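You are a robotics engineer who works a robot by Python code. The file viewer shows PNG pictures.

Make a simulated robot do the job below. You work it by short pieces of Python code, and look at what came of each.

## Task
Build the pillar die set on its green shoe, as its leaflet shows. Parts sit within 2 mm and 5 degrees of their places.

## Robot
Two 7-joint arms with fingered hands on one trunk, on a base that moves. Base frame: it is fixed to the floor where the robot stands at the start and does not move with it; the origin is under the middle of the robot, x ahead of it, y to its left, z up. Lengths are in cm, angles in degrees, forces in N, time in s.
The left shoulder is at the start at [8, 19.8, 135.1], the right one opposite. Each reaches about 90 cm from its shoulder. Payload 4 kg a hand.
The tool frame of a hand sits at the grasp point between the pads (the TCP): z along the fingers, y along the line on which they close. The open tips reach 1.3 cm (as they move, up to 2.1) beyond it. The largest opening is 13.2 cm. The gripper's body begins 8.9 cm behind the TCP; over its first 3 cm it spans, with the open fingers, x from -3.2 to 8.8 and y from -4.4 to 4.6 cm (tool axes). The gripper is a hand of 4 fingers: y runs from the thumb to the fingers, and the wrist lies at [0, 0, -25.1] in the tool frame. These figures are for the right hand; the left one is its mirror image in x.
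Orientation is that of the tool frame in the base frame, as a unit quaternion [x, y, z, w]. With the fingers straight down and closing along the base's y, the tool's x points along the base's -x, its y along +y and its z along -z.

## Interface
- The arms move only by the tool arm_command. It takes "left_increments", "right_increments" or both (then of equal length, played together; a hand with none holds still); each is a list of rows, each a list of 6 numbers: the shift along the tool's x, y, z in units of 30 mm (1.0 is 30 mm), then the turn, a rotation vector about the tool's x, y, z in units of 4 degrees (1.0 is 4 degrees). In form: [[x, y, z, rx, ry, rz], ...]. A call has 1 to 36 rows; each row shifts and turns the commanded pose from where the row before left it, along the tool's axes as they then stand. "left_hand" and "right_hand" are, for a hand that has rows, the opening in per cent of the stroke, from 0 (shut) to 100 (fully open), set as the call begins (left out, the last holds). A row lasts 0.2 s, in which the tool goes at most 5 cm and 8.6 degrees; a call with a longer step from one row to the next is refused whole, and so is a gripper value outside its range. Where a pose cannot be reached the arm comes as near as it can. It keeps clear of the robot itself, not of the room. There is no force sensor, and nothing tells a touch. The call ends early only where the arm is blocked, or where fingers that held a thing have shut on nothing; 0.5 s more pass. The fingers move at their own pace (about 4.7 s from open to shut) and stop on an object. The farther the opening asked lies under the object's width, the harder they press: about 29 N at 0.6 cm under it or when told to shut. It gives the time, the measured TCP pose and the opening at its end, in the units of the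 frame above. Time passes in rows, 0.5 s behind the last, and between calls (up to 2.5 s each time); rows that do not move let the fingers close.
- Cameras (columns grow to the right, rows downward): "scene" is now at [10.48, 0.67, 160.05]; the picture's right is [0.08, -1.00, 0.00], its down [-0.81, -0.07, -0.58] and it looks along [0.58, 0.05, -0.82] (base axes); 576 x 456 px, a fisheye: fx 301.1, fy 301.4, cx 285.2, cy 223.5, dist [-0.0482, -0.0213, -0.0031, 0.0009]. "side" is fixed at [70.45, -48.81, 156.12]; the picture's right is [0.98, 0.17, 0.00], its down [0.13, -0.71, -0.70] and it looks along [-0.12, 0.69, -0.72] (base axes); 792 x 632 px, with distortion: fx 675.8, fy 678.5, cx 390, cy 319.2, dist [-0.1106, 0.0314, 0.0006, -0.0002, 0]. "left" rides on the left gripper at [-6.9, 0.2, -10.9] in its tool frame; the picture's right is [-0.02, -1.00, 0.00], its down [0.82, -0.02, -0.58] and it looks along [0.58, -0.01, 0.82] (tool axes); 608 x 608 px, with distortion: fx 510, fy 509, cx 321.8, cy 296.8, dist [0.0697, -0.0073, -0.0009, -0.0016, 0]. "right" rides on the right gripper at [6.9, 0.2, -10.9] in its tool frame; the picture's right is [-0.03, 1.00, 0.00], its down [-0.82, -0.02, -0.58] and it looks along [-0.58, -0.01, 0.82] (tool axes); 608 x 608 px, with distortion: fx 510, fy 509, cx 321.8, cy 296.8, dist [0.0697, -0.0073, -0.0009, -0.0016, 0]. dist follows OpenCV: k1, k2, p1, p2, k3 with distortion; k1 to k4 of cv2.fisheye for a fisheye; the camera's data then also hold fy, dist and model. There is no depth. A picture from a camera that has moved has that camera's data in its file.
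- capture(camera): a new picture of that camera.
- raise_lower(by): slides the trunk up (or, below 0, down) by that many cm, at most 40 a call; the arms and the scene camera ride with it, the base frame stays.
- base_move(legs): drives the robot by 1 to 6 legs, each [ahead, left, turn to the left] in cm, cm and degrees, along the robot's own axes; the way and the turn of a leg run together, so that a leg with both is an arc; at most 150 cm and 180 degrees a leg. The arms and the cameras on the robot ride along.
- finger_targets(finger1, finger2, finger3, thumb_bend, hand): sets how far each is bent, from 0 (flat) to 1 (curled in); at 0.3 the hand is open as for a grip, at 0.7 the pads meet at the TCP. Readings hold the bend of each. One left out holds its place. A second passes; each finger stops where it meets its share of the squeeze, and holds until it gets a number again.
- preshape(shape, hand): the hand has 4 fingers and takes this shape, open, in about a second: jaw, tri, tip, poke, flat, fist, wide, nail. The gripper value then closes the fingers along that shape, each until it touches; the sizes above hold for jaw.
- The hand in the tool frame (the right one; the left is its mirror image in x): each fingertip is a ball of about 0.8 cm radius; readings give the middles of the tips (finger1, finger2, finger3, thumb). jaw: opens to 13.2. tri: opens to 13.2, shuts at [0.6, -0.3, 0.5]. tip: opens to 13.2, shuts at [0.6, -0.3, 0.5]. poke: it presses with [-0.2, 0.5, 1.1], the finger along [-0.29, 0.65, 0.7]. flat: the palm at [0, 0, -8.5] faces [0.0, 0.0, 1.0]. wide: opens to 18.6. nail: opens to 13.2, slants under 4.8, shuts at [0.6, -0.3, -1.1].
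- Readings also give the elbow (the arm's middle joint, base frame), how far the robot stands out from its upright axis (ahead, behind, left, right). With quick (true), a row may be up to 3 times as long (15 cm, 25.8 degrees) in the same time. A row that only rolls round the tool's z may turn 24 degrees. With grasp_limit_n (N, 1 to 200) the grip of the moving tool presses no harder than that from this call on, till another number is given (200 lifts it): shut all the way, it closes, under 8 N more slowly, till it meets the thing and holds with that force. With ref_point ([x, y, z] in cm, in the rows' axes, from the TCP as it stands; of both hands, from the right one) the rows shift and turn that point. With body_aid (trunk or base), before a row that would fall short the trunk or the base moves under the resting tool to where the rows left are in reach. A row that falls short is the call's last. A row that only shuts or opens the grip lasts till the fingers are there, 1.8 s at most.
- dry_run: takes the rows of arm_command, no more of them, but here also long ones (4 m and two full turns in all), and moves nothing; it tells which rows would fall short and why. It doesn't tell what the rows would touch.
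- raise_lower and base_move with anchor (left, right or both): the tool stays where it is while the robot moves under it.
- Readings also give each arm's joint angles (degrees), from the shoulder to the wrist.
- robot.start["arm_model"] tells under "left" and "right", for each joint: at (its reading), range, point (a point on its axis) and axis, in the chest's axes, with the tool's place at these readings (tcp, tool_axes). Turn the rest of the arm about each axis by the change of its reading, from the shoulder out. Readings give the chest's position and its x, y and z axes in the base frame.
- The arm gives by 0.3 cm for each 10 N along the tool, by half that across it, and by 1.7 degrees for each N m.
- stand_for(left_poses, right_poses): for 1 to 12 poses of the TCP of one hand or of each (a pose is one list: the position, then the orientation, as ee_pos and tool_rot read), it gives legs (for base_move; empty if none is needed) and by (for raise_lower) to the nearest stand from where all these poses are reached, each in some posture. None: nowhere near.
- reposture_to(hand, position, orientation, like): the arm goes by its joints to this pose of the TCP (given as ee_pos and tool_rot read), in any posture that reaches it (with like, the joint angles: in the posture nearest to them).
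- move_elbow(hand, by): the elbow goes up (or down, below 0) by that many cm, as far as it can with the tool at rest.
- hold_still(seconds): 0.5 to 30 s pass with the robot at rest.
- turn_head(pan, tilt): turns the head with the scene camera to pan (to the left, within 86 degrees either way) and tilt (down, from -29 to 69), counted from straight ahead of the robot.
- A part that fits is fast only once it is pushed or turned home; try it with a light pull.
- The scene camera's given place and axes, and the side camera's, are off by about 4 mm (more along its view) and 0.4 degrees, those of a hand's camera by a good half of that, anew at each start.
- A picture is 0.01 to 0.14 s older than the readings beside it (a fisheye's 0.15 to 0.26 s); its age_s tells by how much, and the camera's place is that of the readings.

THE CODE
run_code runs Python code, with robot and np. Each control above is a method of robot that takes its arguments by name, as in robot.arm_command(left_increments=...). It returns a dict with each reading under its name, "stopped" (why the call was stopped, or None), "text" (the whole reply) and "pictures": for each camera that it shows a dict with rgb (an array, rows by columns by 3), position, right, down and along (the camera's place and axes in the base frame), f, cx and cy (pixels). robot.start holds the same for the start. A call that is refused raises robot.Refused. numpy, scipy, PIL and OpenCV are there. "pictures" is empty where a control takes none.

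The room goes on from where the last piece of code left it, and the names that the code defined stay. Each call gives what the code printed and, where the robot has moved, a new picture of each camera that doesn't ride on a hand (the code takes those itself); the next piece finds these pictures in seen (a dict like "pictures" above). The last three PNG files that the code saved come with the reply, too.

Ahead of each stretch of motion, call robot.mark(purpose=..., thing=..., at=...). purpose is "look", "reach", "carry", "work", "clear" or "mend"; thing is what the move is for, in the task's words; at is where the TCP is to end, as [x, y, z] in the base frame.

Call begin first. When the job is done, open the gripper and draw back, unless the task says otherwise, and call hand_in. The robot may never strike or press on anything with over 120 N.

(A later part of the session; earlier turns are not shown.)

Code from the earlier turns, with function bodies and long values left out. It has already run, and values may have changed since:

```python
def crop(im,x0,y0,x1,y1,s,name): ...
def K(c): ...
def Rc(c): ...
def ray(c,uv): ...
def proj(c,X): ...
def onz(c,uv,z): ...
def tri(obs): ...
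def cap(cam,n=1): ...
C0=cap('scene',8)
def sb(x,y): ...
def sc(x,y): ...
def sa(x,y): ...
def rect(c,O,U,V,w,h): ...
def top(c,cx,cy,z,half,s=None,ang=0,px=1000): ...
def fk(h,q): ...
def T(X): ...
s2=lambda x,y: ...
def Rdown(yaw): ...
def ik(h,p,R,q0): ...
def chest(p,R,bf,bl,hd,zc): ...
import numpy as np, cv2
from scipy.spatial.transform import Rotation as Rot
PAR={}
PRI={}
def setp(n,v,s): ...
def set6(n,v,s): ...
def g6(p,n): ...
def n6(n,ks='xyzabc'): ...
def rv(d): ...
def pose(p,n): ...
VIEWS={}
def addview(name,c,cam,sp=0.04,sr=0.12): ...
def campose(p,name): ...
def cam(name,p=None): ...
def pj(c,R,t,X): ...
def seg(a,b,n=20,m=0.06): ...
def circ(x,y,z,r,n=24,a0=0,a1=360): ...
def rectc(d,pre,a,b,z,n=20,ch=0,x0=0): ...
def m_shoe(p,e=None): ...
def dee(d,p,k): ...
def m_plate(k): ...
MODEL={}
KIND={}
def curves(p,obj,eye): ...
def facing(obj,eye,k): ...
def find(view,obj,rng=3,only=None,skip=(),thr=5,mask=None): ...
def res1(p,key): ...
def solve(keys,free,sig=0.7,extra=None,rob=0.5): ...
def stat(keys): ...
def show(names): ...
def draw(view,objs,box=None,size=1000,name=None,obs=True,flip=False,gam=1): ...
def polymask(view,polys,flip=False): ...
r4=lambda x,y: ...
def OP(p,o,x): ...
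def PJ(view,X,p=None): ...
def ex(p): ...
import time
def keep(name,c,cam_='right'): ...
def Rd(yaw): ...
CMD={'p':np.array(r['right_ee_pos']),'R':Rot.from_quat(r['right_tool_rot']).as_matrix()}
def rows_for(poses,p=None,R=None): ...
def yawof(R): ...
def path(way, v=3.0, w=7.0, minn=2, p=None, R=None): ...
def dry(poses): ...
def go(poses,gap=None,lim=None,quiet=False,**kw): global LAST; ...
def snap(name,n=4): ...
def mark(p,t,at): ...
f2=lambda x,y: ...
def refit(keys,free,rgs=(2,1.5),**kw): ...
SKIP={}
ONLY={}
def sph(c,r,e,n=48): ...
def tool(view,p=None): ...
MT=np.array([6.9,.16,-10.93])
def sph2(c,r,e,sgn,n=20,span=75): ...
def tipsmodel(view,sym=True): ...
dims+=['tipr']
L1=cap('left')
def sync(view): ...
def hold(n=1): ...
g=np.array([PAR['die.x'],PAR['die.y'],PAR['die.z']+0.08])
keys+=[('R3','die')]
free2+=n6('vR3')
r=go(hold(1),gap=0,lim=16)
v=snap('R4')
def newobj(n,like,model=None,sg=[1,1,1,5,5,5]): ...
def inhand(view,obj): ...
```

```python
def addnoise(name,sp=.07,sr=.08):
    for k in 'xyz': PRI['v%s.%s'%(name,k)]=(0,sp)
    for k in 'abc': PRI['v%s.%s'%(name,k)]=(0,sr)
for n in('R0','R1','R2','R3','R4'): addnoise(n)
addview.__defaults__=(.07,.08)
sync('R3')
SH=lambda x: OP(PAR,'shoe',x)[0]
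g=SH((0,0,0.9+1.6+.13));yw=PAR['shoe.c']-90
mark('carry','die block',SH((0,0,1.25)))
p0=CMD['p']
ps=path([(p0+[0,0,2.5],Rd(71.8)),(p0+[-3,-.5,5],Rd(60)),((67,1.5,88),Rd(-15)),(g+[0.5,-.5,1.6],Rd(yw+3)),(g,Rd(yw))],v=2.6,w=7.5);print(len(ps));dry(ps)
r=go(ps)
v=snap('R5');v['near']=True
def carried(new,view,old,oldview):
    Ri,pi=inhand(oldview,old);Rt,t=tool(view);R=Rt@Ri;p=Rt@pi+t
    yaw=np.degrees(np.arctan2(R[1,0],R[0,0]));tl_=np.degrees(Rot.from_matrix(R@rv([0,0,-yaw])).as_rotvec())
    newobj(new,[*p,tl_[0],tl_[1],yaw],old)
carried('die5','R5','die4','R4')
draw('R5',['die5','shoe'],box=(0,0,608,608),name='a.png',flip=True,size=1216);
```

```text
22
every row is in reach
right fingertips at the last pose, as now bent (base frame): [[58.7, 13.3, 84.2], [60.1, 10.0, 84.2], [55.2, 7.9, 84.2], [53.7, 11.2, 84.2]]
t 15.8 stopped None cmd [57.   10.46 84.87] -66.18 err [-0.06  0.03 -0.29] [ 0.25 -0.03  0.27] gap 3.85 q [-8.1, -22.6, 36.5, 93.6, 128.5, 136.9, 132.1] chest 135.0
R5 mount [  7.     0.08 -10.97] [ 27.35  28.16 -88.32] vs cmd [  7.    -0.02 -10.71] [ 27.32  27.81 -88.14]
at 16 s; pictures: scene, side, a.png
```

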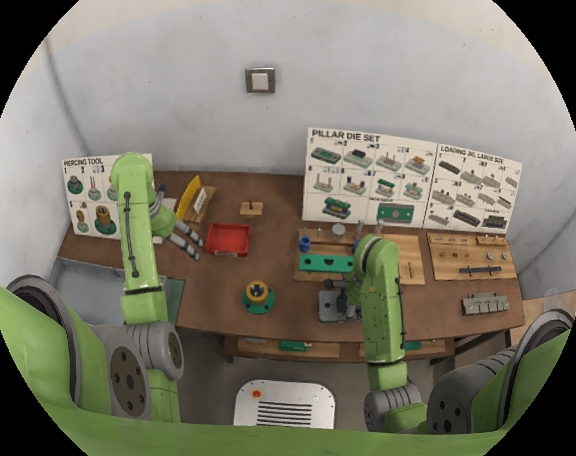

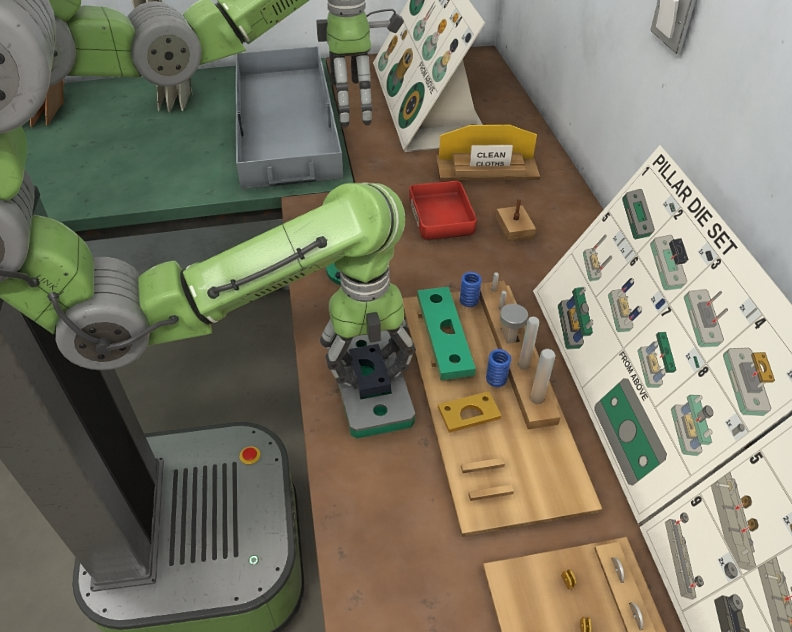

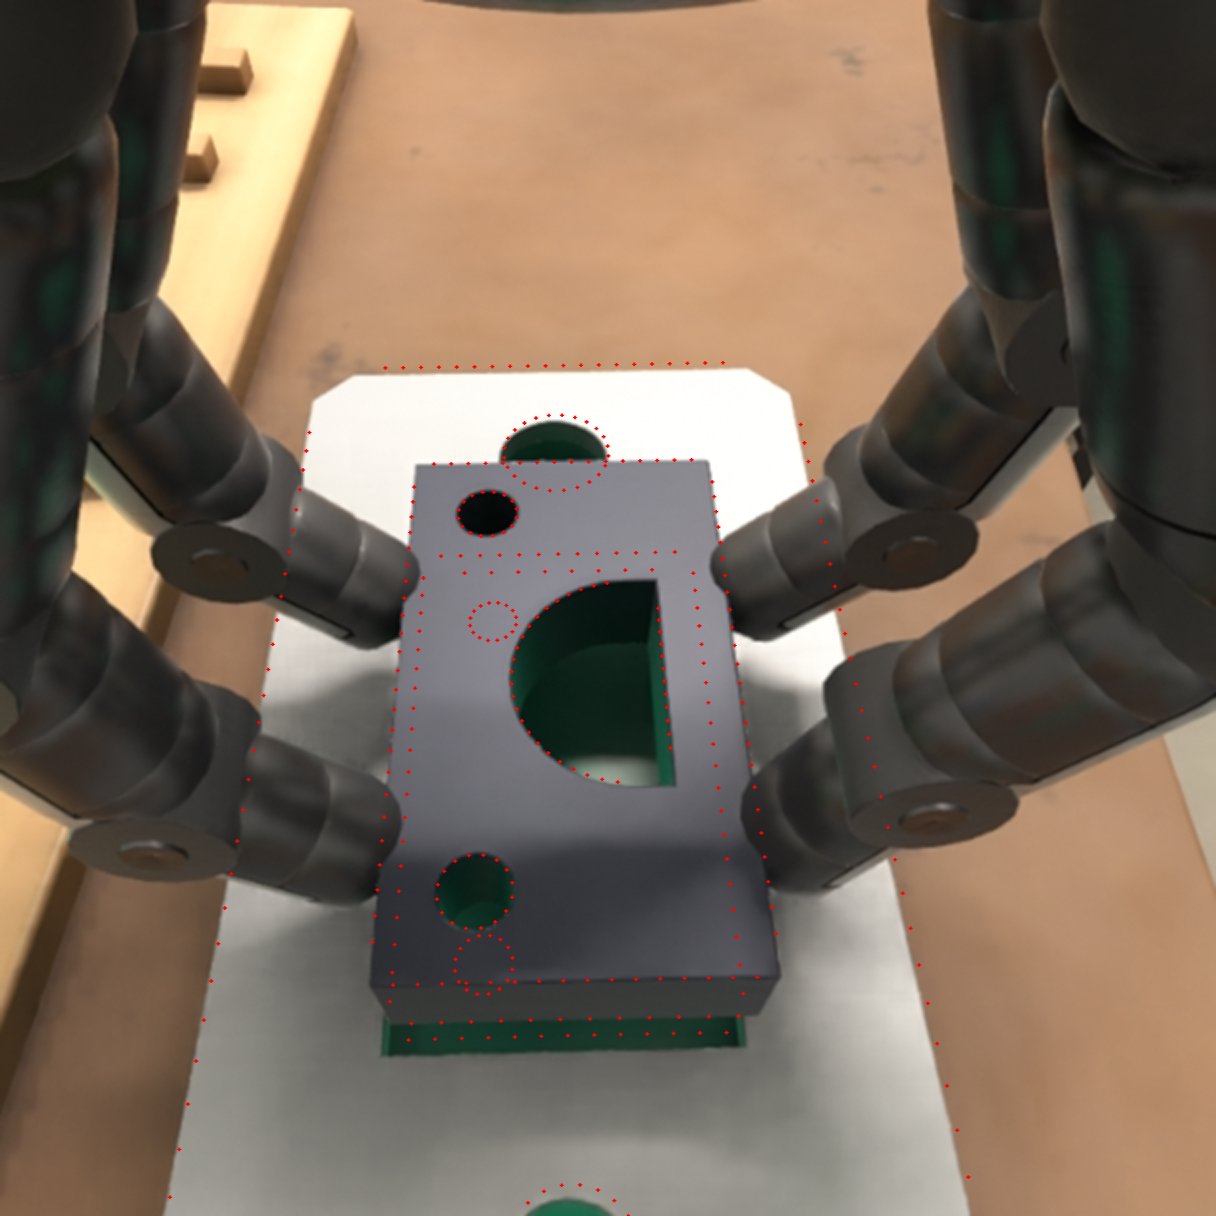

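```python
MASK={}
def hullmask(view,objs_,grow=3,polys=(),sc_=2):
    c=VIEWS[view];m=np.zeros(c['rgb'].shape[:2],np.uint8);R,t=campose(PAR,view)
    for o in objs_:
        U=np.vstack([pj(c,R,t,X) for X in curves(PAR,o,t).values()])
        cv2.fillConvexPoly(m,cv2.convexHull(U.round().astype(np.int32)),1)
    m=cv2.dilate(m,np.ones((2*grow+1,2*grow+1),np.uint8))
    for q in polys: cv2.fillPoly(m,[np.array([f2(*u) for u in q] if c['cam']=='right' else q).round().astype(np.int32)],1)
    return m>0
def fingerpts(hv):
    out=[]
    for c in VIEWS[hv]['tips']:
        s=np.sign(c[1]) if abs(c[1])>.01 else 1;xb=1.8*np.sign(c[0]);g_=abs(c[1])
        k1=c+[0,s*1.6,-1.35];k2=np.array([xb,s*(4.6+.62*g_),-3.6]);k3=np.array([xb,s*4.2,-7.5])
        for a,b,r0,r1 in((c,k1,.9,1.1),(k1,k2,1.15,1.15),(k2,k3,1.2,1.3)):
            for u in np.linspace(0,1,8): out.append([*(a+(b-a)*u),r0+(r1-r0)*u])
    out=np.array(out);Rt,t=tool(hv);return out[:,:3]@Rt.T+t,out[:,3]
def fingermask(view,hv=None):
    X,rr=fingerpts(hv or view);c=VIEWS[view];R,t=campose(PAR,view);m=np.zeros(c['rgb'].shape[:2],np.uint8)
    for x,r_ in zip(X,rr):
        if (x-t)@R[2]>3: cv2.fillConvexPoly(m,cv2.convexHull(pj(c,R,t,sph(x,r_,t,16)).round().astype(np.int32)),1)
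    return m>0
def refit(keys,free,rgs=(2,1.5),**kw):
    for rg in rgs:
        for k in keys: find(*k,rng=rg*(1.5 if VIEWS[k[0]].get('near') else 1),skip=SKIP.get(k,('uF','uB','uL','uR') if k[0][0]=='C' else ()),only=ONLY.get(k),mask=MASK.get(k))
        solve(keys,free,rob=max(.5,rg/3),**kw)
    stat(keys)
def side(name,n=6):
    return addview(name,cap('side',n),'side')
def ptfit(view,lst,free,s=.7):
    solve([],free,extra=lambda p:np.concatenate([PJ(view,OP(p,o,x),p)[0]-uv for o,x,uv in lst])/s)
ptfit('R5',[('shoe',(2.24,3.84,0),f2(381,1056)),('shoe',(-2.24,3.84,0),f2(746,1047)),('shoe',(0,-7.14,0),f2(553,421))],n6('vR5'))
MASK['R5','shoe']=hullmask('R5',['die5'])|fingermask('R5');MASK['R5','die5']=fingermask('R5')
side('S5');MASK['S5','die5']=fingermask('S5','R5')
refit([('R5','shoe')],n6('vR5'),rgs=(3,2))
carried('die5','R5','die4','R4')
refit([('R5','die5'),('S5','die5')],n6('die5'))
keys+=[('R5','shoe'),('R5','die5'),('S5','die5')];free2+=n6('vR5')+n6('die5')
t0=time.time();refit(keys,free2+dims,rgs=(1.5,));print(time.time()-t0)
show(free2);show(dims)
def rel(o,ref='shoe',x=(0,0,0)):
    R,t=pose(PAR,ref);R2,_=pose(PAR,o);return (OP(PAR,o,x)[0]-t)@R,np.degrees(Rot.from_matrix(R.T@R2).as_rotvec())
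np.set_printoptions(precision=3)
print(rel('die5',x=(0,0,-1.6)))
draw('R5',['die5','shoe'],box=(0,0,608,608),name='a.png',flip=True,size=1216);draw('S5',['die5','shoe'],name='b.png');
```

```text
R5/shoe:73,0.34
R5/die5:127,0.48 S5/die5:103,0.22
S0/shoe:259,0.10 S0/die:158,0.13 S0/strip:171,0.11 S0/top:175,0.10 C0/shoe:242,0.17 C0/die:109,0.23 C0/strip:102,0.27 C0/top:164,0.17 R0/shoe:209,0.18 R0/die:169,0.22 R0/strip:154,0.14 R0/top:51,0.15 R1/shoe:271,0.09 R1/top:182,0.13 R1/strip:123,0.09 R2/die:146,0.16 R2/tips:76,0.46 R3/die:151,0.15 R5/shoe:72,0.21 R5/die5:127,0.33 S5/die5:103,0.26
10.137078285217285
shoe.x=56.999(0.037) shoe.y=10.522(0.037) shoe.z=82.178(0.050) shoe.c=23.797(0.072) die.x=82.342(0.048) die.y=-1.408(0.042) die.z=82.548(0.051) die.c=161.854(0.089) strip.x=71.438(0.042) strip.y=7.309(0.039) strip.z=81.752(0.050) strip.c=117.216(0.155) top.x=66.356(0.043) top.y=20.360(0.045) top.z=83.573(0.051) top.c=199.724(0.106) mside.x=0.129(0.206) mside.y=-0.068(0.184) mside.z=-0.178(0.128) mside.a=0.148(0.104) mside.b=0.090(0.125) mside.c=-0.022(0.082) mscene.x=0.128(0.263) mscene.y=0.188(0.274) mscene.z=0.159(0.183) mscene.a=0.133(0.163) mscene.b=-0.340(0.157) mscene.c=-0.033(0.107) mright.x=0.049(0.019) mright.y=0.079(0.016) mright.z=0.034(0.027) mright.a=-0.112(0.062) mright.b=0.095(0.074) mright.c=-0.009(0.051) vR0.x=0.006(0.053) vR0.y=0.004(0.050) vR0.z=-0.003(0.055) vR0.a=0.013(0.056) vR0.b=0.003(0.060) vR0.c=0.026(0.054) vR1.x=0.114(0.046) vR1.y=0.027(0.046) vR1.z=0.009(0.046) vR1.a=0.022(0.061) vR1.b=-0.058(0.062) vR1.c=0.026(0.051) vR2.x=-0.011(0.048) vR2.y=-0.026(0.043) vR2.z=0.023(0.043) vR2.a=-0.003(0.074) vR2.b=0.008(0.074) vR2.c=0.002(0.070) vR3.x=0.013(0.048) vR3.y=0.015(0.043) vR3.z=-0.018(0.041) vR3.a=0.037(0.069) vR3.b=-0.004(0.074) vR3.c=-0.011(0.069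) vR5.x=-0.027(0.041) vR5.y=0.090(0.043) vR5.z=0.059(0.037) vR5.a=-0.027(0.066) vR5.b=0.011(0.070) vR5.c=-0.012(0.064) die5.x=56.932(0.038) die5.y=10.317(0.037) die5.z=84.474(0.051) die5.a=0.298(0.200) die5.b=0.065(0.296) die5.c=23.837(0.110)
s.a=4.498(0.008) s.b=8.498(0.013) s.h=2.163(0.020) s.pa=2.228(0.007) s.pb=3.827(0.008) s.pd=0.473(0.012) s.rL=0.803(0.009) s.rR=0.954(0.007) s.rd=0.387(0.007) d.a=2.189(0.005) d.b=3.792(0.008) d.h=1.558(0.016) d.Dx=-0.795(0.011) d.Dr=1.533(0.009) d.Df=-1.239(0.006) d.rd=0.433(0.003) y.a=2.196(0.008) y.b=3.812(0.012) y.h=0.751(0.019) y.Dx=-0.778(0.041) y.Dr=1.543(0.032) y.Df=-1.276(0.017) y.rd=0.396(0.009) t.a=2.508(0.010) t.b=8.501(0.015) t.h=1.562(0.020) t.Dx=-0.813(0.042) t.Dr=1.514(0.029) t.Df=-1.222(0.020) t.rL=0.796(0.010) t.rR=0.957(0.012) hy=6.198(0.011) dx=1.098(0.005) dy=2.797(0.006) tipr=0.836(0.005)
(array([-0.142, -0.152,  0.696]), array([ 0.299, -0.06 ,  0.04 ]))
at 16 s; pictures: a.png, b.png
```

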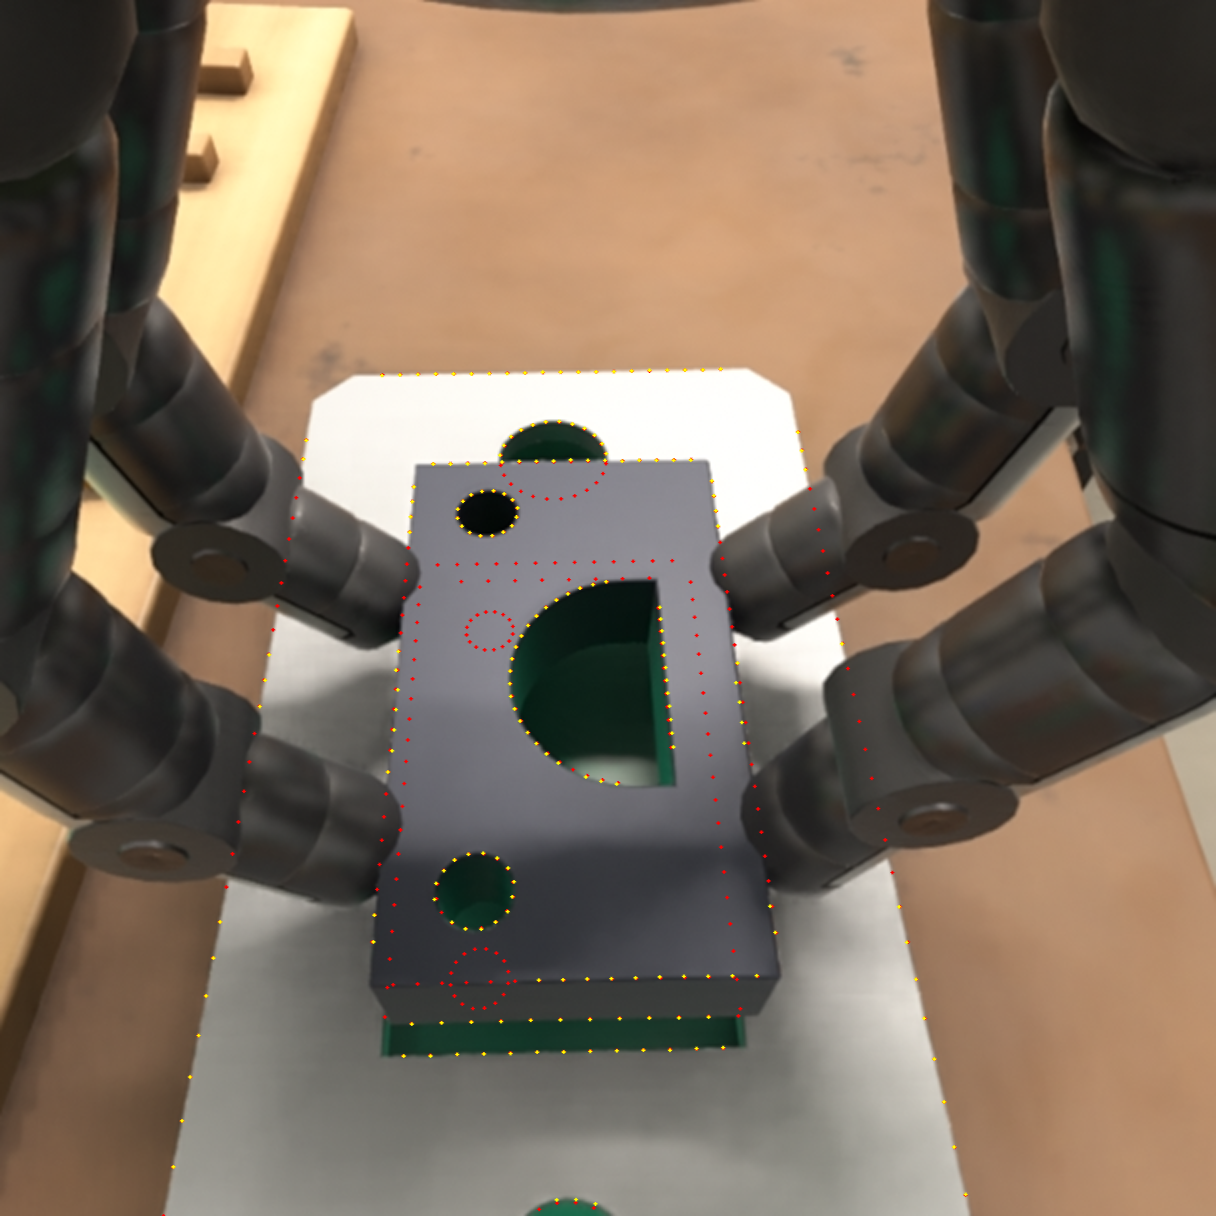

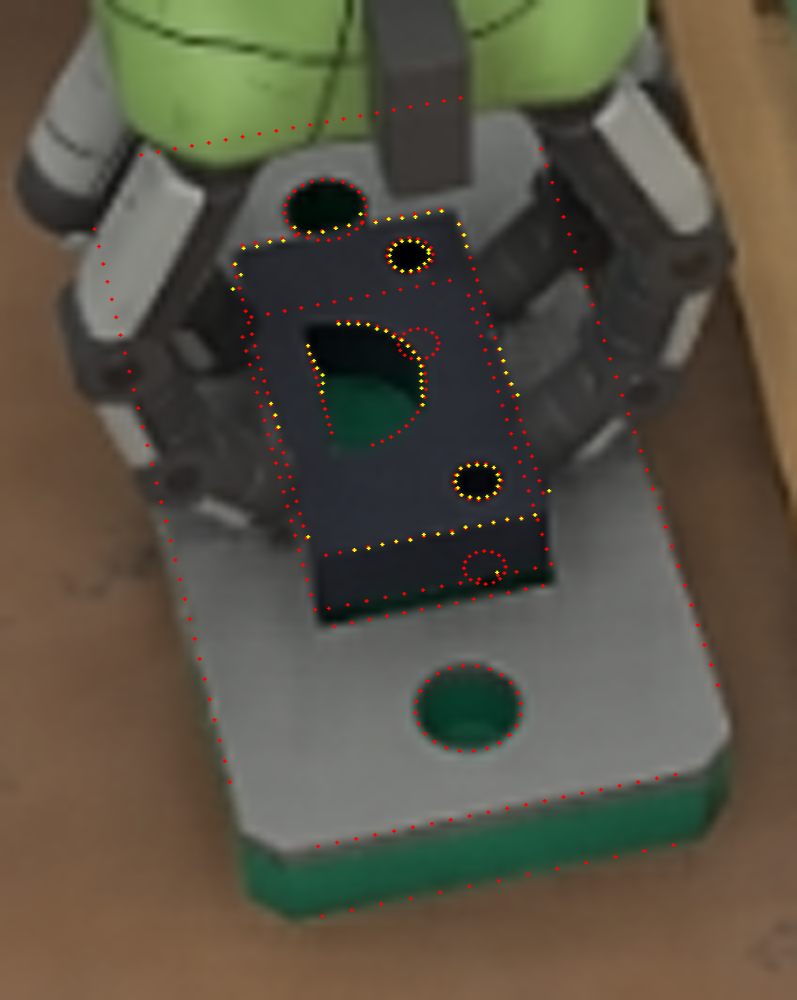

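```python
def nudge(d,rot=(0,0,0),about=None,n=2,**kw):
    # d, rot in the shoe's axes; turn about a world point
    Rs,_=pose(PAR,'shoe');dw=Rs@np.array(d,float);rw=Rs@np.array(rot,float);c=CMD['p'] if about is None else np.array(about)
    ps=[]
    for u in np.arange(1,n+1)/n:
        Q=rv(rw*u);ps.append((c+Q@(CMD['p']-c)+dw*u,Q@CMD['R']))
    return go(ps,**kw)
def guess(view,prev):
    # start value for the view's correction from the commanded change
    c=VIEWS[view];d=CMD['p']+CMD['R']@MT-c['position']
    for k,x in zip('xyz',c['R0']@d): PAR['v%s.%s'%(view,k)]=x
def track(i,name,old,oldview,others=(),occl=(),rgs=(6,3,2),useside=True,only=None):
    R_,S_,o='R%d'%i,'S%d'%i,name+str(i)
    v=snap(R_);v['near']=True;side(S_);guess(R_,oldview)
    carried(o,R_,old,oldview)
    fm=fingermask(R_);ks=[]
    for b in ('shoe',)+tuple(others):
        MASK[R_,b]=hullmask(R_,[o]+list(occl)+([x for x in others] if b=='shoe' else list(others[others.index(b)+1:])),grow=5)|fm;ks.append((R_,b))
    MASK[R_,o]=fm
    refit(ks,n6('v'+R_),rgs=rgs)
    carried(o,R_,old,oldview);MASK[S_,o]=fingermask(S_,R_)
    refit(ks+[(R_,o)]+([(S_,o)] if useside else []),n6('v'+R_)+n6(o),rgs=(3,1.5))
    print('tool vs cmd',tool(R_)[1]-CMD['p'],'in hand',inhand(R_,o)[1])
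sync('R5')
nudge((.142,.152,-.52),rot=(-.25,0,-.04),about=OP(PAR,'die5',(0,0,-1.6))[0])
track(6,'die','die5','R5');print(rel('die6',x=(0,0,-1.6)),inhand('R5','die5')[1])
draw('R6',['die6','shoe'],box=(0,0,608,608),name='a.png',flip=True,size=1216);
```

```text
t 16.5 stopped None cmd [56.881 10.627 84.105] -66.05 err [-0.041  0.113  0.135] [-0.276 -0.182 -0.029] gap 3.85 q [-8.8, -21.9, 35.7, 93.1, 128.6, 135.9, 133.4] chest 135.0
R6 mount [  6.76    0.069 -10.721] [ 27.289  28.097 -88.387] vs cmd [  6.94    0.071 -10.818] [ 27.583  28.316 -88.376]
R6/shoe:67,0.13
R6/shoe:67,0.16 R6/die6:129,0.30 S6/die6:97,0.21
tool vs cmd [-0.043  0.063  0.092] in hand [-0.163  0.065  0.185]
(array([-0.01 ,  0.042,  0.235]), array([-0.499, -0.111, -0.111])) [-0.146  0.063  0.151]
at 17 s; pictures: scene, side, a.png
```

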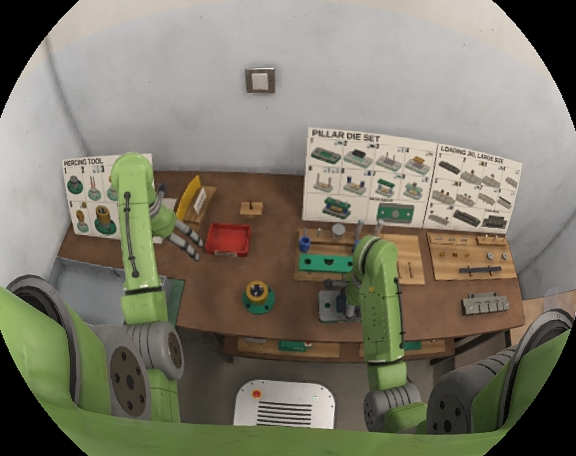

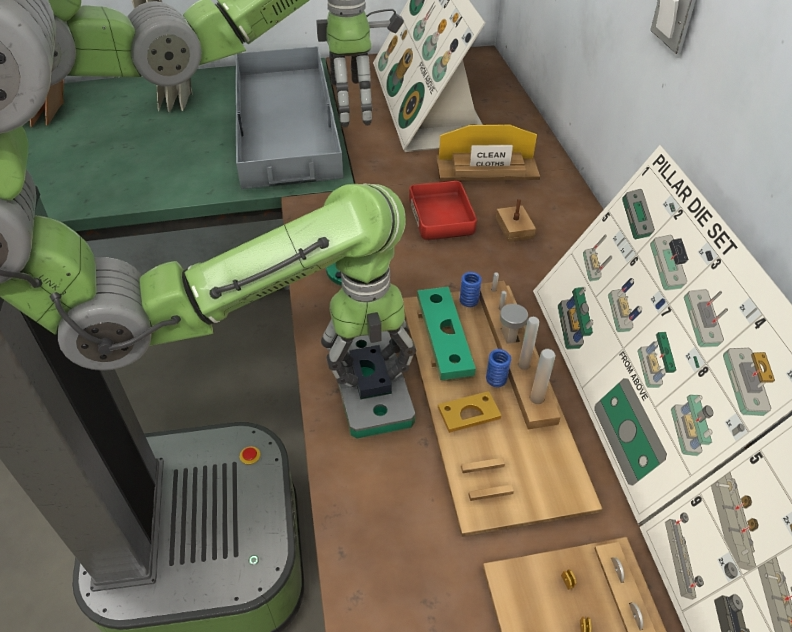

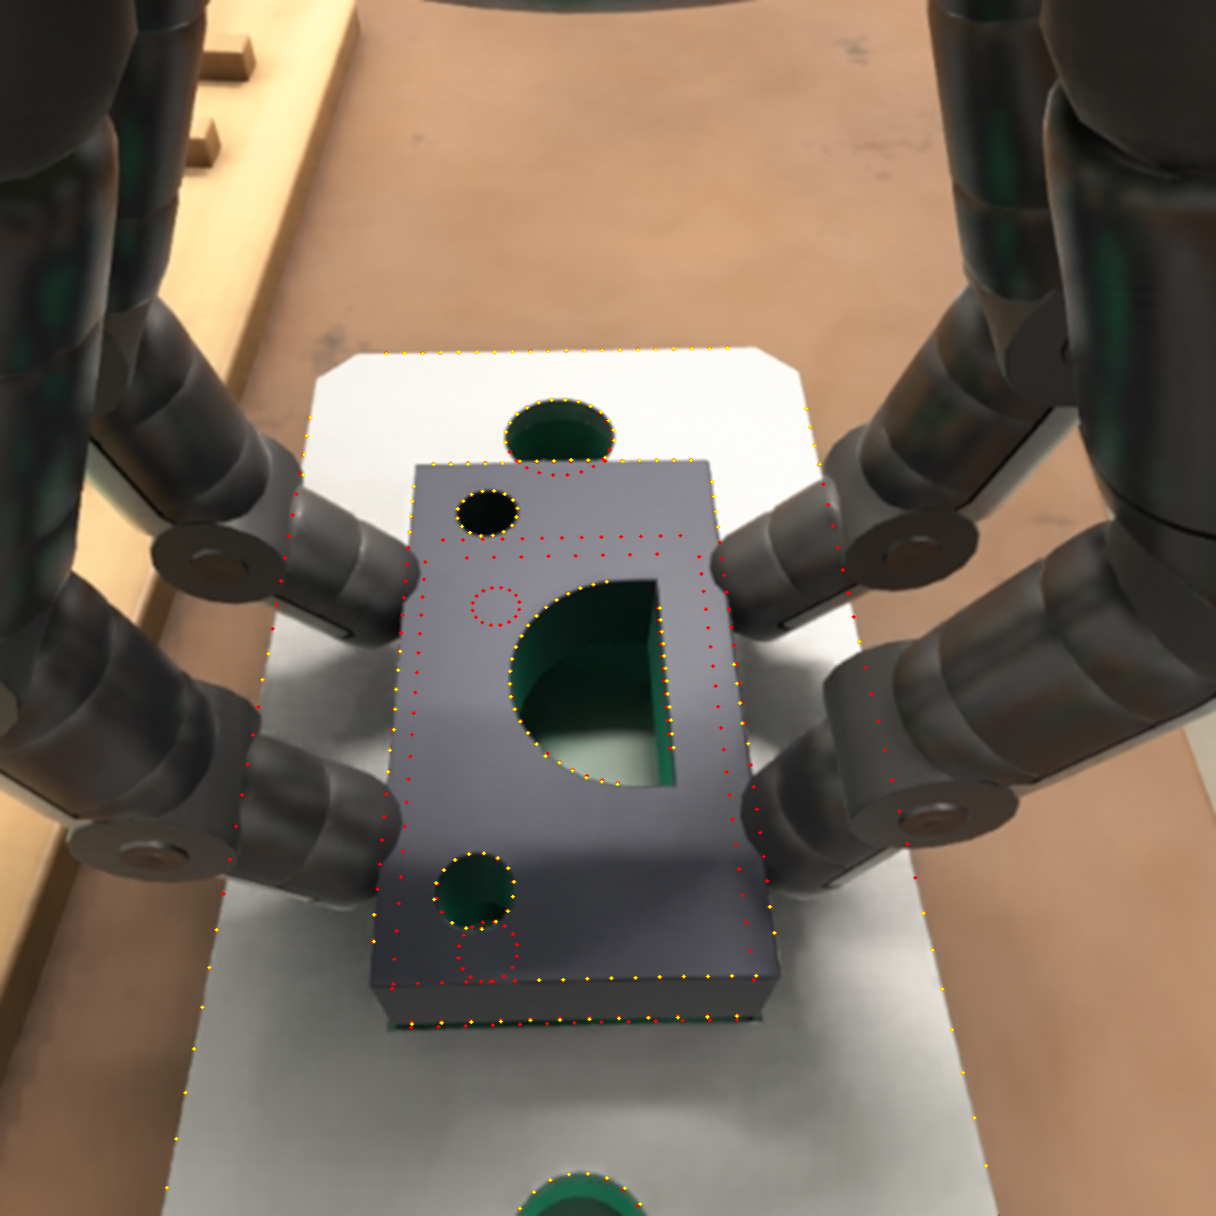

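```python
def steps(lst,**kw):
    Rs,_=pose(PAR,'shoe');p=CMD['p'].copy();ps=[]
    for d in lst: p=p+Rs@np.array(d,float);ps.append((p,CMD['R']))
    return go(ps,**kw)
steps([(.01,-.04,-.1),(0,0,-.2),(0,0,-.2),(0,0,-.2)])
track(7,'die','die6','R6');print(rel('die7',x=(0,0,-1.6)))
draw('R7',['die7','shoe'],box=(0,0,608,608),name='a.png',flip=True,size=1216);
```

```text
t 17.7 stopped None cmd [56.906 10.595 83.405] -66.05 err [0.054 0.185 0.135] [-0.275 -0.181  0.033] gap 3.89 q [-8.8, -21.3, 34.5, 92.8, 129.7, 134.5, 134.3] chest 135.0
R7 mount [  6.74    0.167 -10.991] [ 27.22   28.065 -88.277] vs cmd [  6.949   0.278 -11.088] [ 27.525  28.265 -88.206]
R7/shoe:76,0.19
R7/shoe:76,0.19 R7/die7:128,0.25 S7/die7:113,0.21
tool vs cmd [-0.016  0.122  0.234] in hand [-0.184  0.049  0.21 ]
(array([ 0.031,  0.018, -0.349]), array([-0.686, -0.112, -0.074]))
at 18 s; pictures: scene, side, a.png
```

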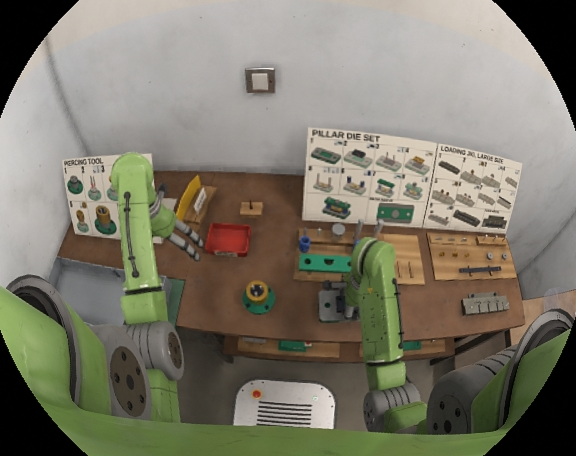

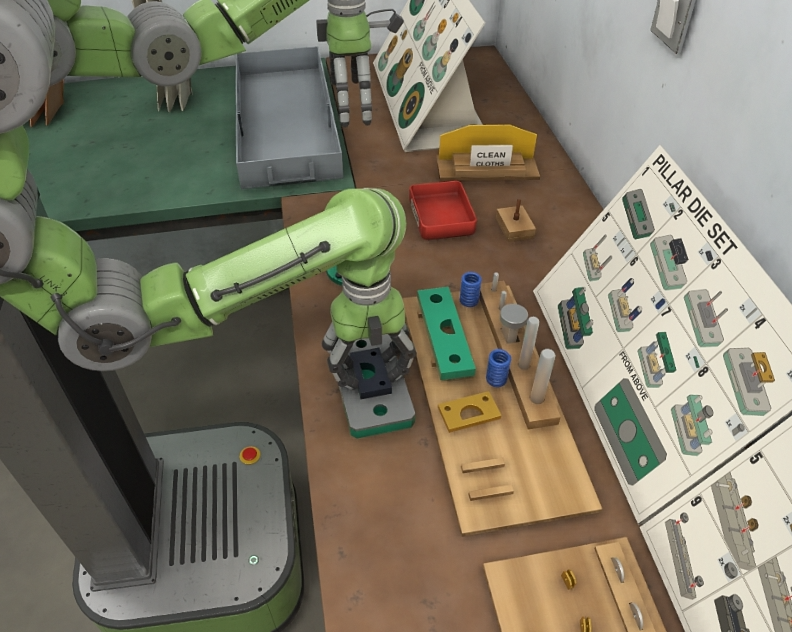

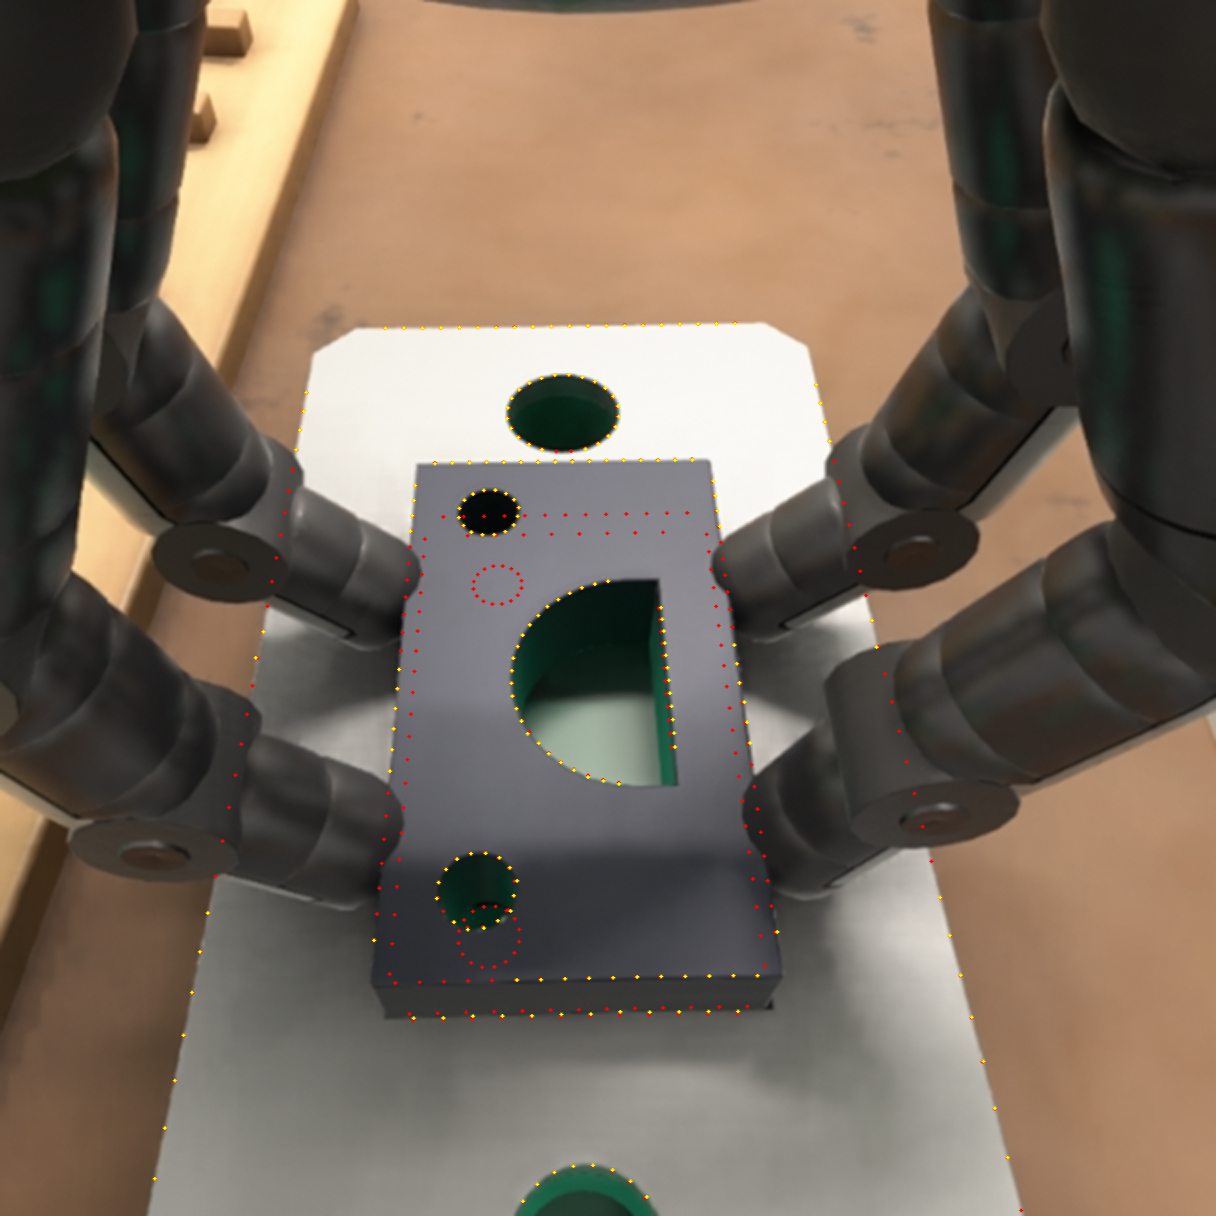

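```python
mark('clear','die block',CMD['p']+[0,0,8])
steps([(0,0,-.1),(0,0,0),(0,0,0)],gap=6.0)
v=snap('R8');v['near']=True;side('S8');guess('R8','R7')
newobj('dieS','die7',sg=[1,1,1,2,2,5])
fm=fingermask('R8');MASK['R8','shoe']=hullmask('R8',['dieS'],grow=5)|fm;MASK['R8','dieS']=fm;MASK['S8','dieS']=fingermask('S8','R8')
US=('uF','uB','uL','uR');SKIP['R8','dieS']=US;SKIP['S8','dieS']=US
refit([('R8','shoe')],n6('vR8'),rgs=(8,4,2))
refit([('R8','shoe'),('R8','dieS'),('S8','dieS')],n6('vR8')+n6('dieS'),rgs=(4,2,1.5))
print(rel('dieS'))
draw('R8',['dieS','shoe'],box=(0,0,608,608),name='a.png',flip=True,size=1000);
```

```text
t 18.8 stopped None cmd [56.906 10.595 83.305] -66.05 err [0.154 0.165 0.245] [-0.275 -0.181  0.033] gap 5.88 q [-8.8, -20.9, 34.4, 92.6, 129.8, 134.3, 134.5] chest 135.0
R8 mount [  6.883   0.166 -11.032] [ 27.33   27.981 -88.343] vs cmd [  7.034   0.359 -11.238] [ 27.635  28.182 -88.271]
R8/shoe:80,0.18
R8/shoe:80,0.19 R8/dieS:144,0.21 S8/dieS:121,0.21
(array([0.025, 0.042, 1.123]), array([ 0.256, -0.01 ,  0.016]))
at 19 s; pictures: scene, side, a.png
```

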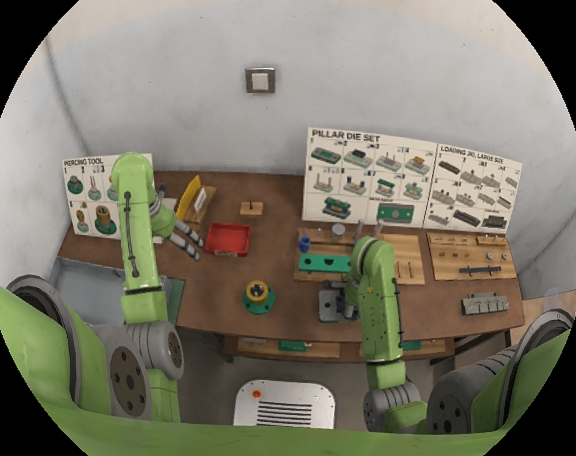

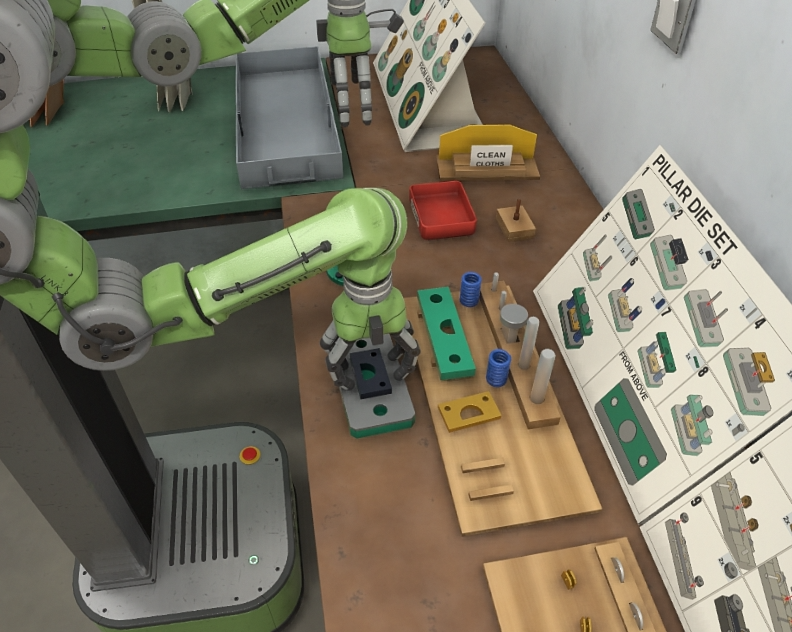

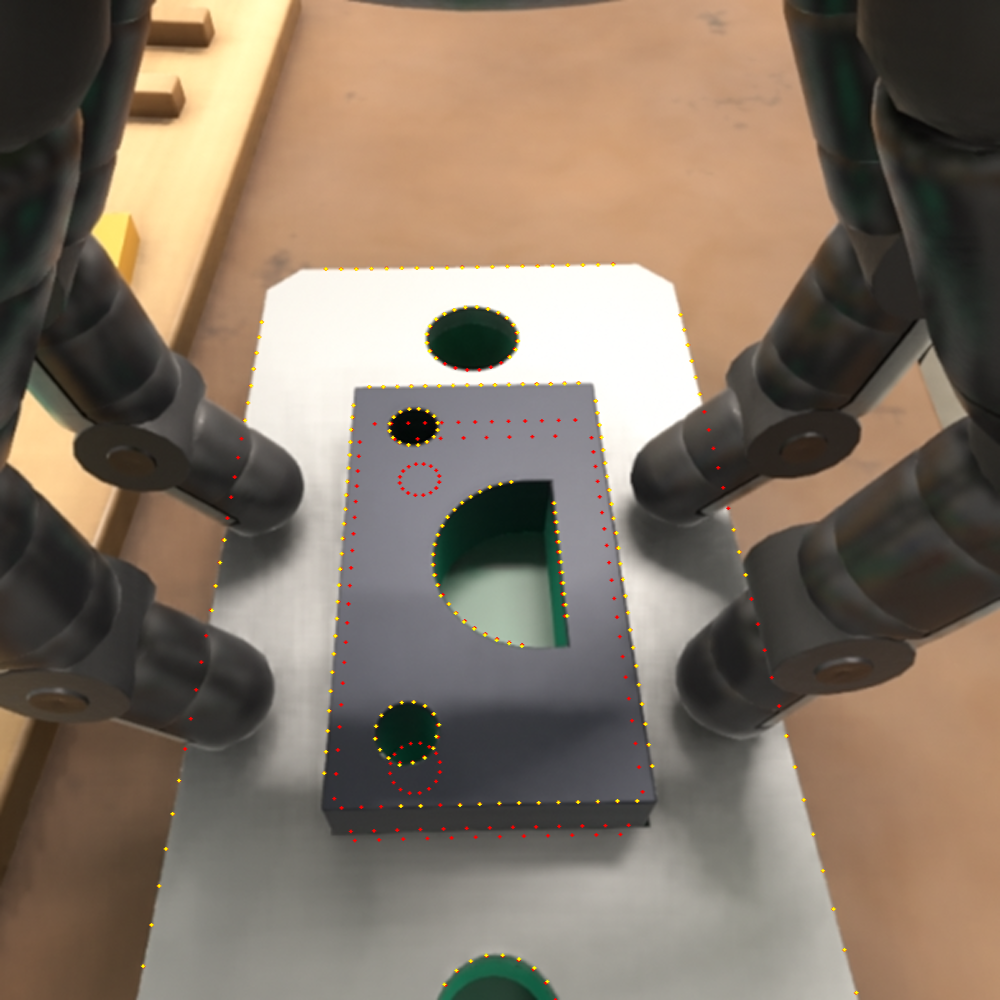

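```python
def m_cyl(k,z0,z1,top=True,bot=False,n=16):
    # origin at the top; silhouettes from z0 to z1 below the top
    def f(p,e):
        r=p[k+'.r'];a=np.arctan2(e[1],e[0]);D=np.hypot(e[0],e[1]);b=np.arccos(min(1,r/D));d={}
        for nm,s in(('s1',1),('s2',-1)):
            x,y=r*np.cos(a+s*b),r*np.sin(a+s*b);d[nm]=seg((x,y,-z0),(x,y,-z1),n,0)
        A=np.degrees(a)
        if top: d['tf']=circ(0,0,0,p[k+'.rt'],12,A+110,A+250);d['tn']=circ(0,0,0,p[k+'.rt'],12,A-70,A+70)
        if bot: d['bn']=circ(0,0,-p[k+'.L'],p[k+'.rb'],14,A-65,A+65)
        return d
    return f
for k,v in {'w.r':.35,'w.rt':.28,'A.r':.75,'A.rt':.65,'B.r':.9,'B.rt':.8,'g.r':1.45,'g.rt':1.4,'P.r':1.9,'P.rt':1.85}.items(): setp(k,v,.1)
r1=lambda x,y:(409.5-(x+.5)/(1300/460),579.5-(y+.5)/(1300/460))
init={'dow1':((744,95),(178,675),(112,272),'w',.4,2.8),'dow2':((775,170),(251,657),(257,270),'w',.4,2.8),'pilA':((894,280),(447,543),(716,57),'A',.8,8.5),'pilB':((951,412),(554,520),None,'B',.8,8.5),
'sprL':((645,113),(189,730),(110,368),'g',.3,4.5),'sprR':((760,427),(480,667),(703,358),'g',.3,4.5),'punch':((817,252),(348,625),(457,238),'P',.2,1.1)}
for k,(a,b,c,kk,z0,z1) in init.items():
    X,e=tri([(cam('S0'),sb(*a)),(cam('C0'),sc(*b))]+([(cam('R1'),r1(*c))] if c else []));print(k,X,e,T(X))
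    set6(k,[*X,0,0,0],[.3,.3,.3,1.5,1.5,1]);MODEL[k]=m_cyl(kk,z0,z1)
draw('S0',list(init),name='a.png',size=1200);draw('R1',list(init),name='b.png',size=1400,flip=True);
print(onz(cam('S0'),[sb(875,685),sb(1000,665)],83.0),tri([(cam('S0'),sb(1000,665)),(cam('R2'),f2(496,474))]),tri([(cam('S0'),sb(996,695)),(cam('R2'),f2(501,526))]))
```

```text
dow1 [72.939 30.513 86.219] [array([-0.1,  0. ]), array([ 0. , -0.2]), array([ 0.3, -0.6])] [[78.956  4.14  86.219]]
dow2 [74.412 26.587 86.202] [array([ 0.1, -0.2]), array([0., 0.]), array([-0.1, -0.3])] [[79.019 -0.053 86.202]]
pilA [78.305 15.708 91.947] [array([-0.2,  0.2]), array([-0.2, -0.2]), array([-0.5, -0.3])] [[ 79.017 -11.608  91.947]]
pilB [80.292 10.092 92.063] [array([ 0., -0.]), array([0., 0.])] [[ 78.994 -17.565  92.063]]
sprL [69.248 29.084 85.995] [array([-0.1, -0.1]), array([-0.2, -0.2]), array([-0.7, -1. ])] [[74.999  4.039 85.995]]
sprR [74.695 13.817 85.995] [array([0.2, 0.1]), array([-0.3,  0.1]), array([-1.2, -0.1])] [[ 74.98  -12.171  85.995]]
punch [76.08  21.246 87.336] [array([-0.1,  0.3]), array([-0.1,  0.1]), array([-0.3,  0.7])] [[78.789 -5.644 87.336]]
[[79.374  5.831 83.   ]
 [83.499  7.35  83.   ]] (array([83.593,  7.497, 82.783]), [array([0.4, 0.2]), array([1.3, 0. ])]) (array([83.945,  8.589, 79.681]), [array([-0.1, -0. ]), array([-0.2, -0. ])])
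at 19 s; pictures: a.png, b.png
```

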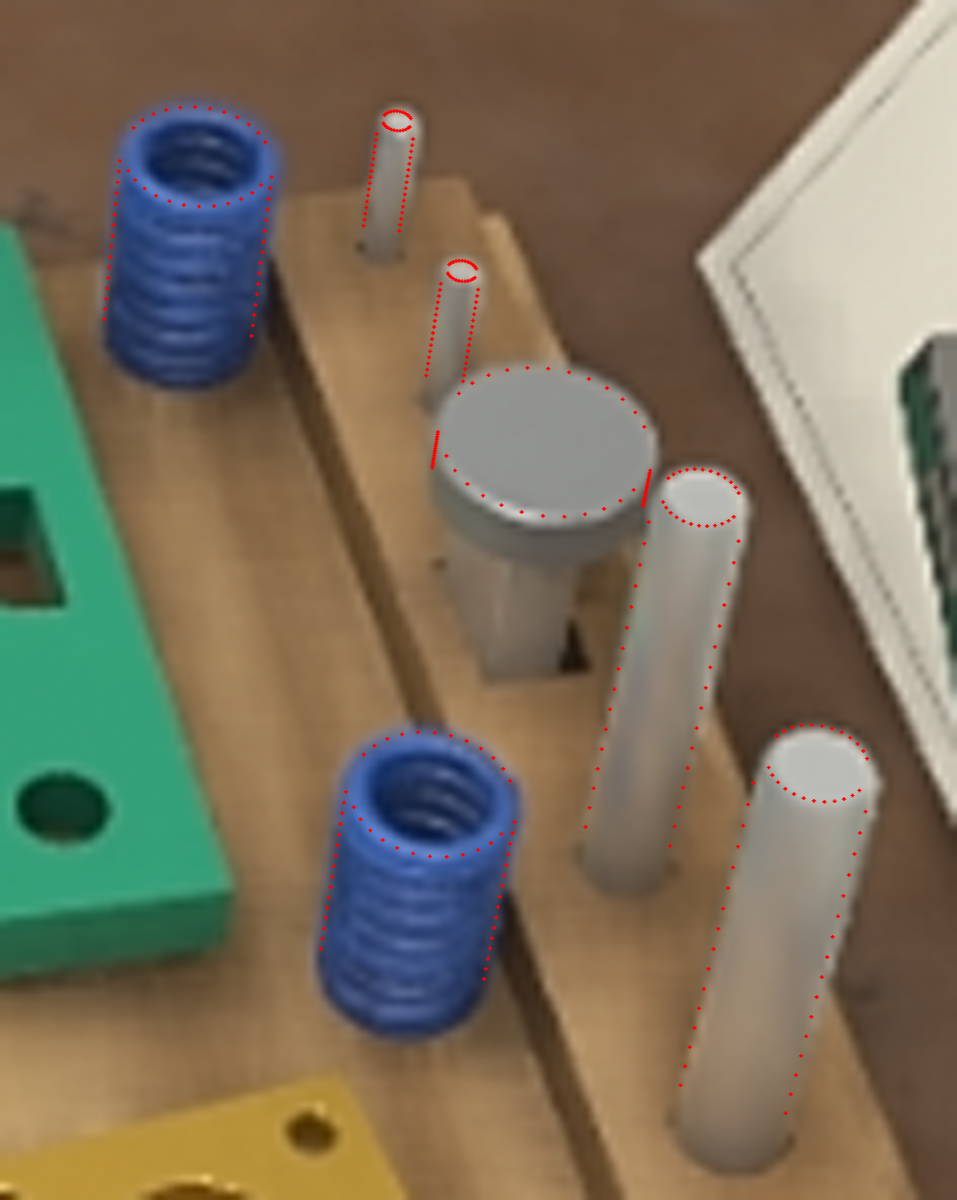

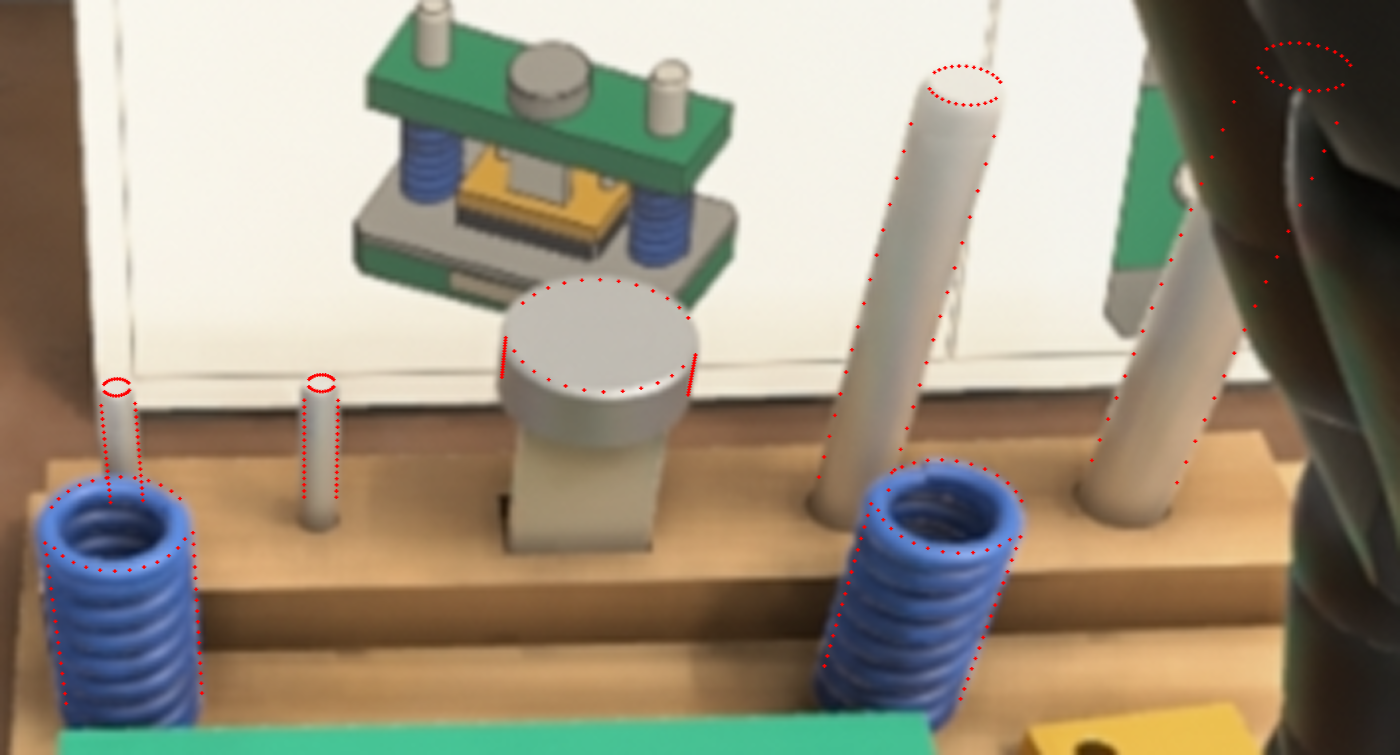

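```python
sync('R8');p0=CMD['p']
mark('clear','die block',p0+[2,3,8])
go(path([(p0+[0,0,2.5],CMD['R']),(p0+[2,3,8],Rd(-48))],v=2.6))
mark('reach','first dowel',(72.94,30.5,86))
r=robot.preshape(shape='tip',hand='right');LAST=r;print(r['text'])
v=snap('R9');draw('R9',['dieS','shoe'],box=(0,0,608,608),name='a.png',flip=True,size=1000);
crop(cap('side')['rgb'],280,200,460,420,5,'b.png')
```

```text
t 20.6 stopped None cmd [59.056 13.818 91.625] -48.0 err [-0.056  0.032 -0.245] [ 0.047  0.105 -0.518] gap 6.07 q [-11.5, -22.1, 54.3, 82.5, 115.9, 152.8, 105.3] chest 135.0
time_s: 21.5
left_ee_pos: [44.88, 55.12, 100.71]
left_tool_rot: [-0.17, 0.985, -0.001, -0.001]
left_finger_gap: 13.2
left_shape: jaw
left_bend: [0.3, 0.3, 0.3, 0.3]
left_fingertips: [[-1.73, 7.39, 0.44], [1.76, 7.38, 0.53], [1.82, -7.42, 0.56], [-1.78, -7.44, 0.48]]
left_joint angles: [17.8, -33.1, 95.7, 52.2, 64.4, -153.1, 136.6]
left_elbow: [21.58, 37.37, 116.3]
right_ee_pos: [59.0, 13.85, 91.36]
right_tool_rot: [0.411, 0.912, 0.0, -0.001]
right_finger_gap: 12.45
right_shape: tip
right_bend: [0.31, 0.3, 0.31, 0.33]
right_fingertips: [[1.78, 7.2, 0.58], [-1.74, 7.35, 0.54], [-1.85, -7.33, 0.59], [1.78, -7.32, 0.51]]
right_joint angles: [-11.5, -22.1, 54.2, 82.5, 115.9, 152.8, 105.4]
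right_elbow: [33.78, -1.43, 107.32]
trunk travel left (down, up): [-76.0, 8.0]
robot x, y, heading: [14.32, 11.75, 19.4]
stands out: [52.5, 27.5, 39.3, 27.7]
chest position: [14.89, 11.79, 135.0]
chest axes: [[0.942, 0.3356, -0.0015], [-0.3356, 0.942, -0.0004], [0.0013, 0.0009, 1.0]]
head pan, tilt: [4.8, 54.6]
R9 mount [  6.959   0.16  -10.847] [ 27.495  28.069 -88.173] vs cmd [  6.999   0.211 -10.595] [ 27.283  28.181 -88.673]
at 22 s; pictures: scene, side, a.png, b.png
```

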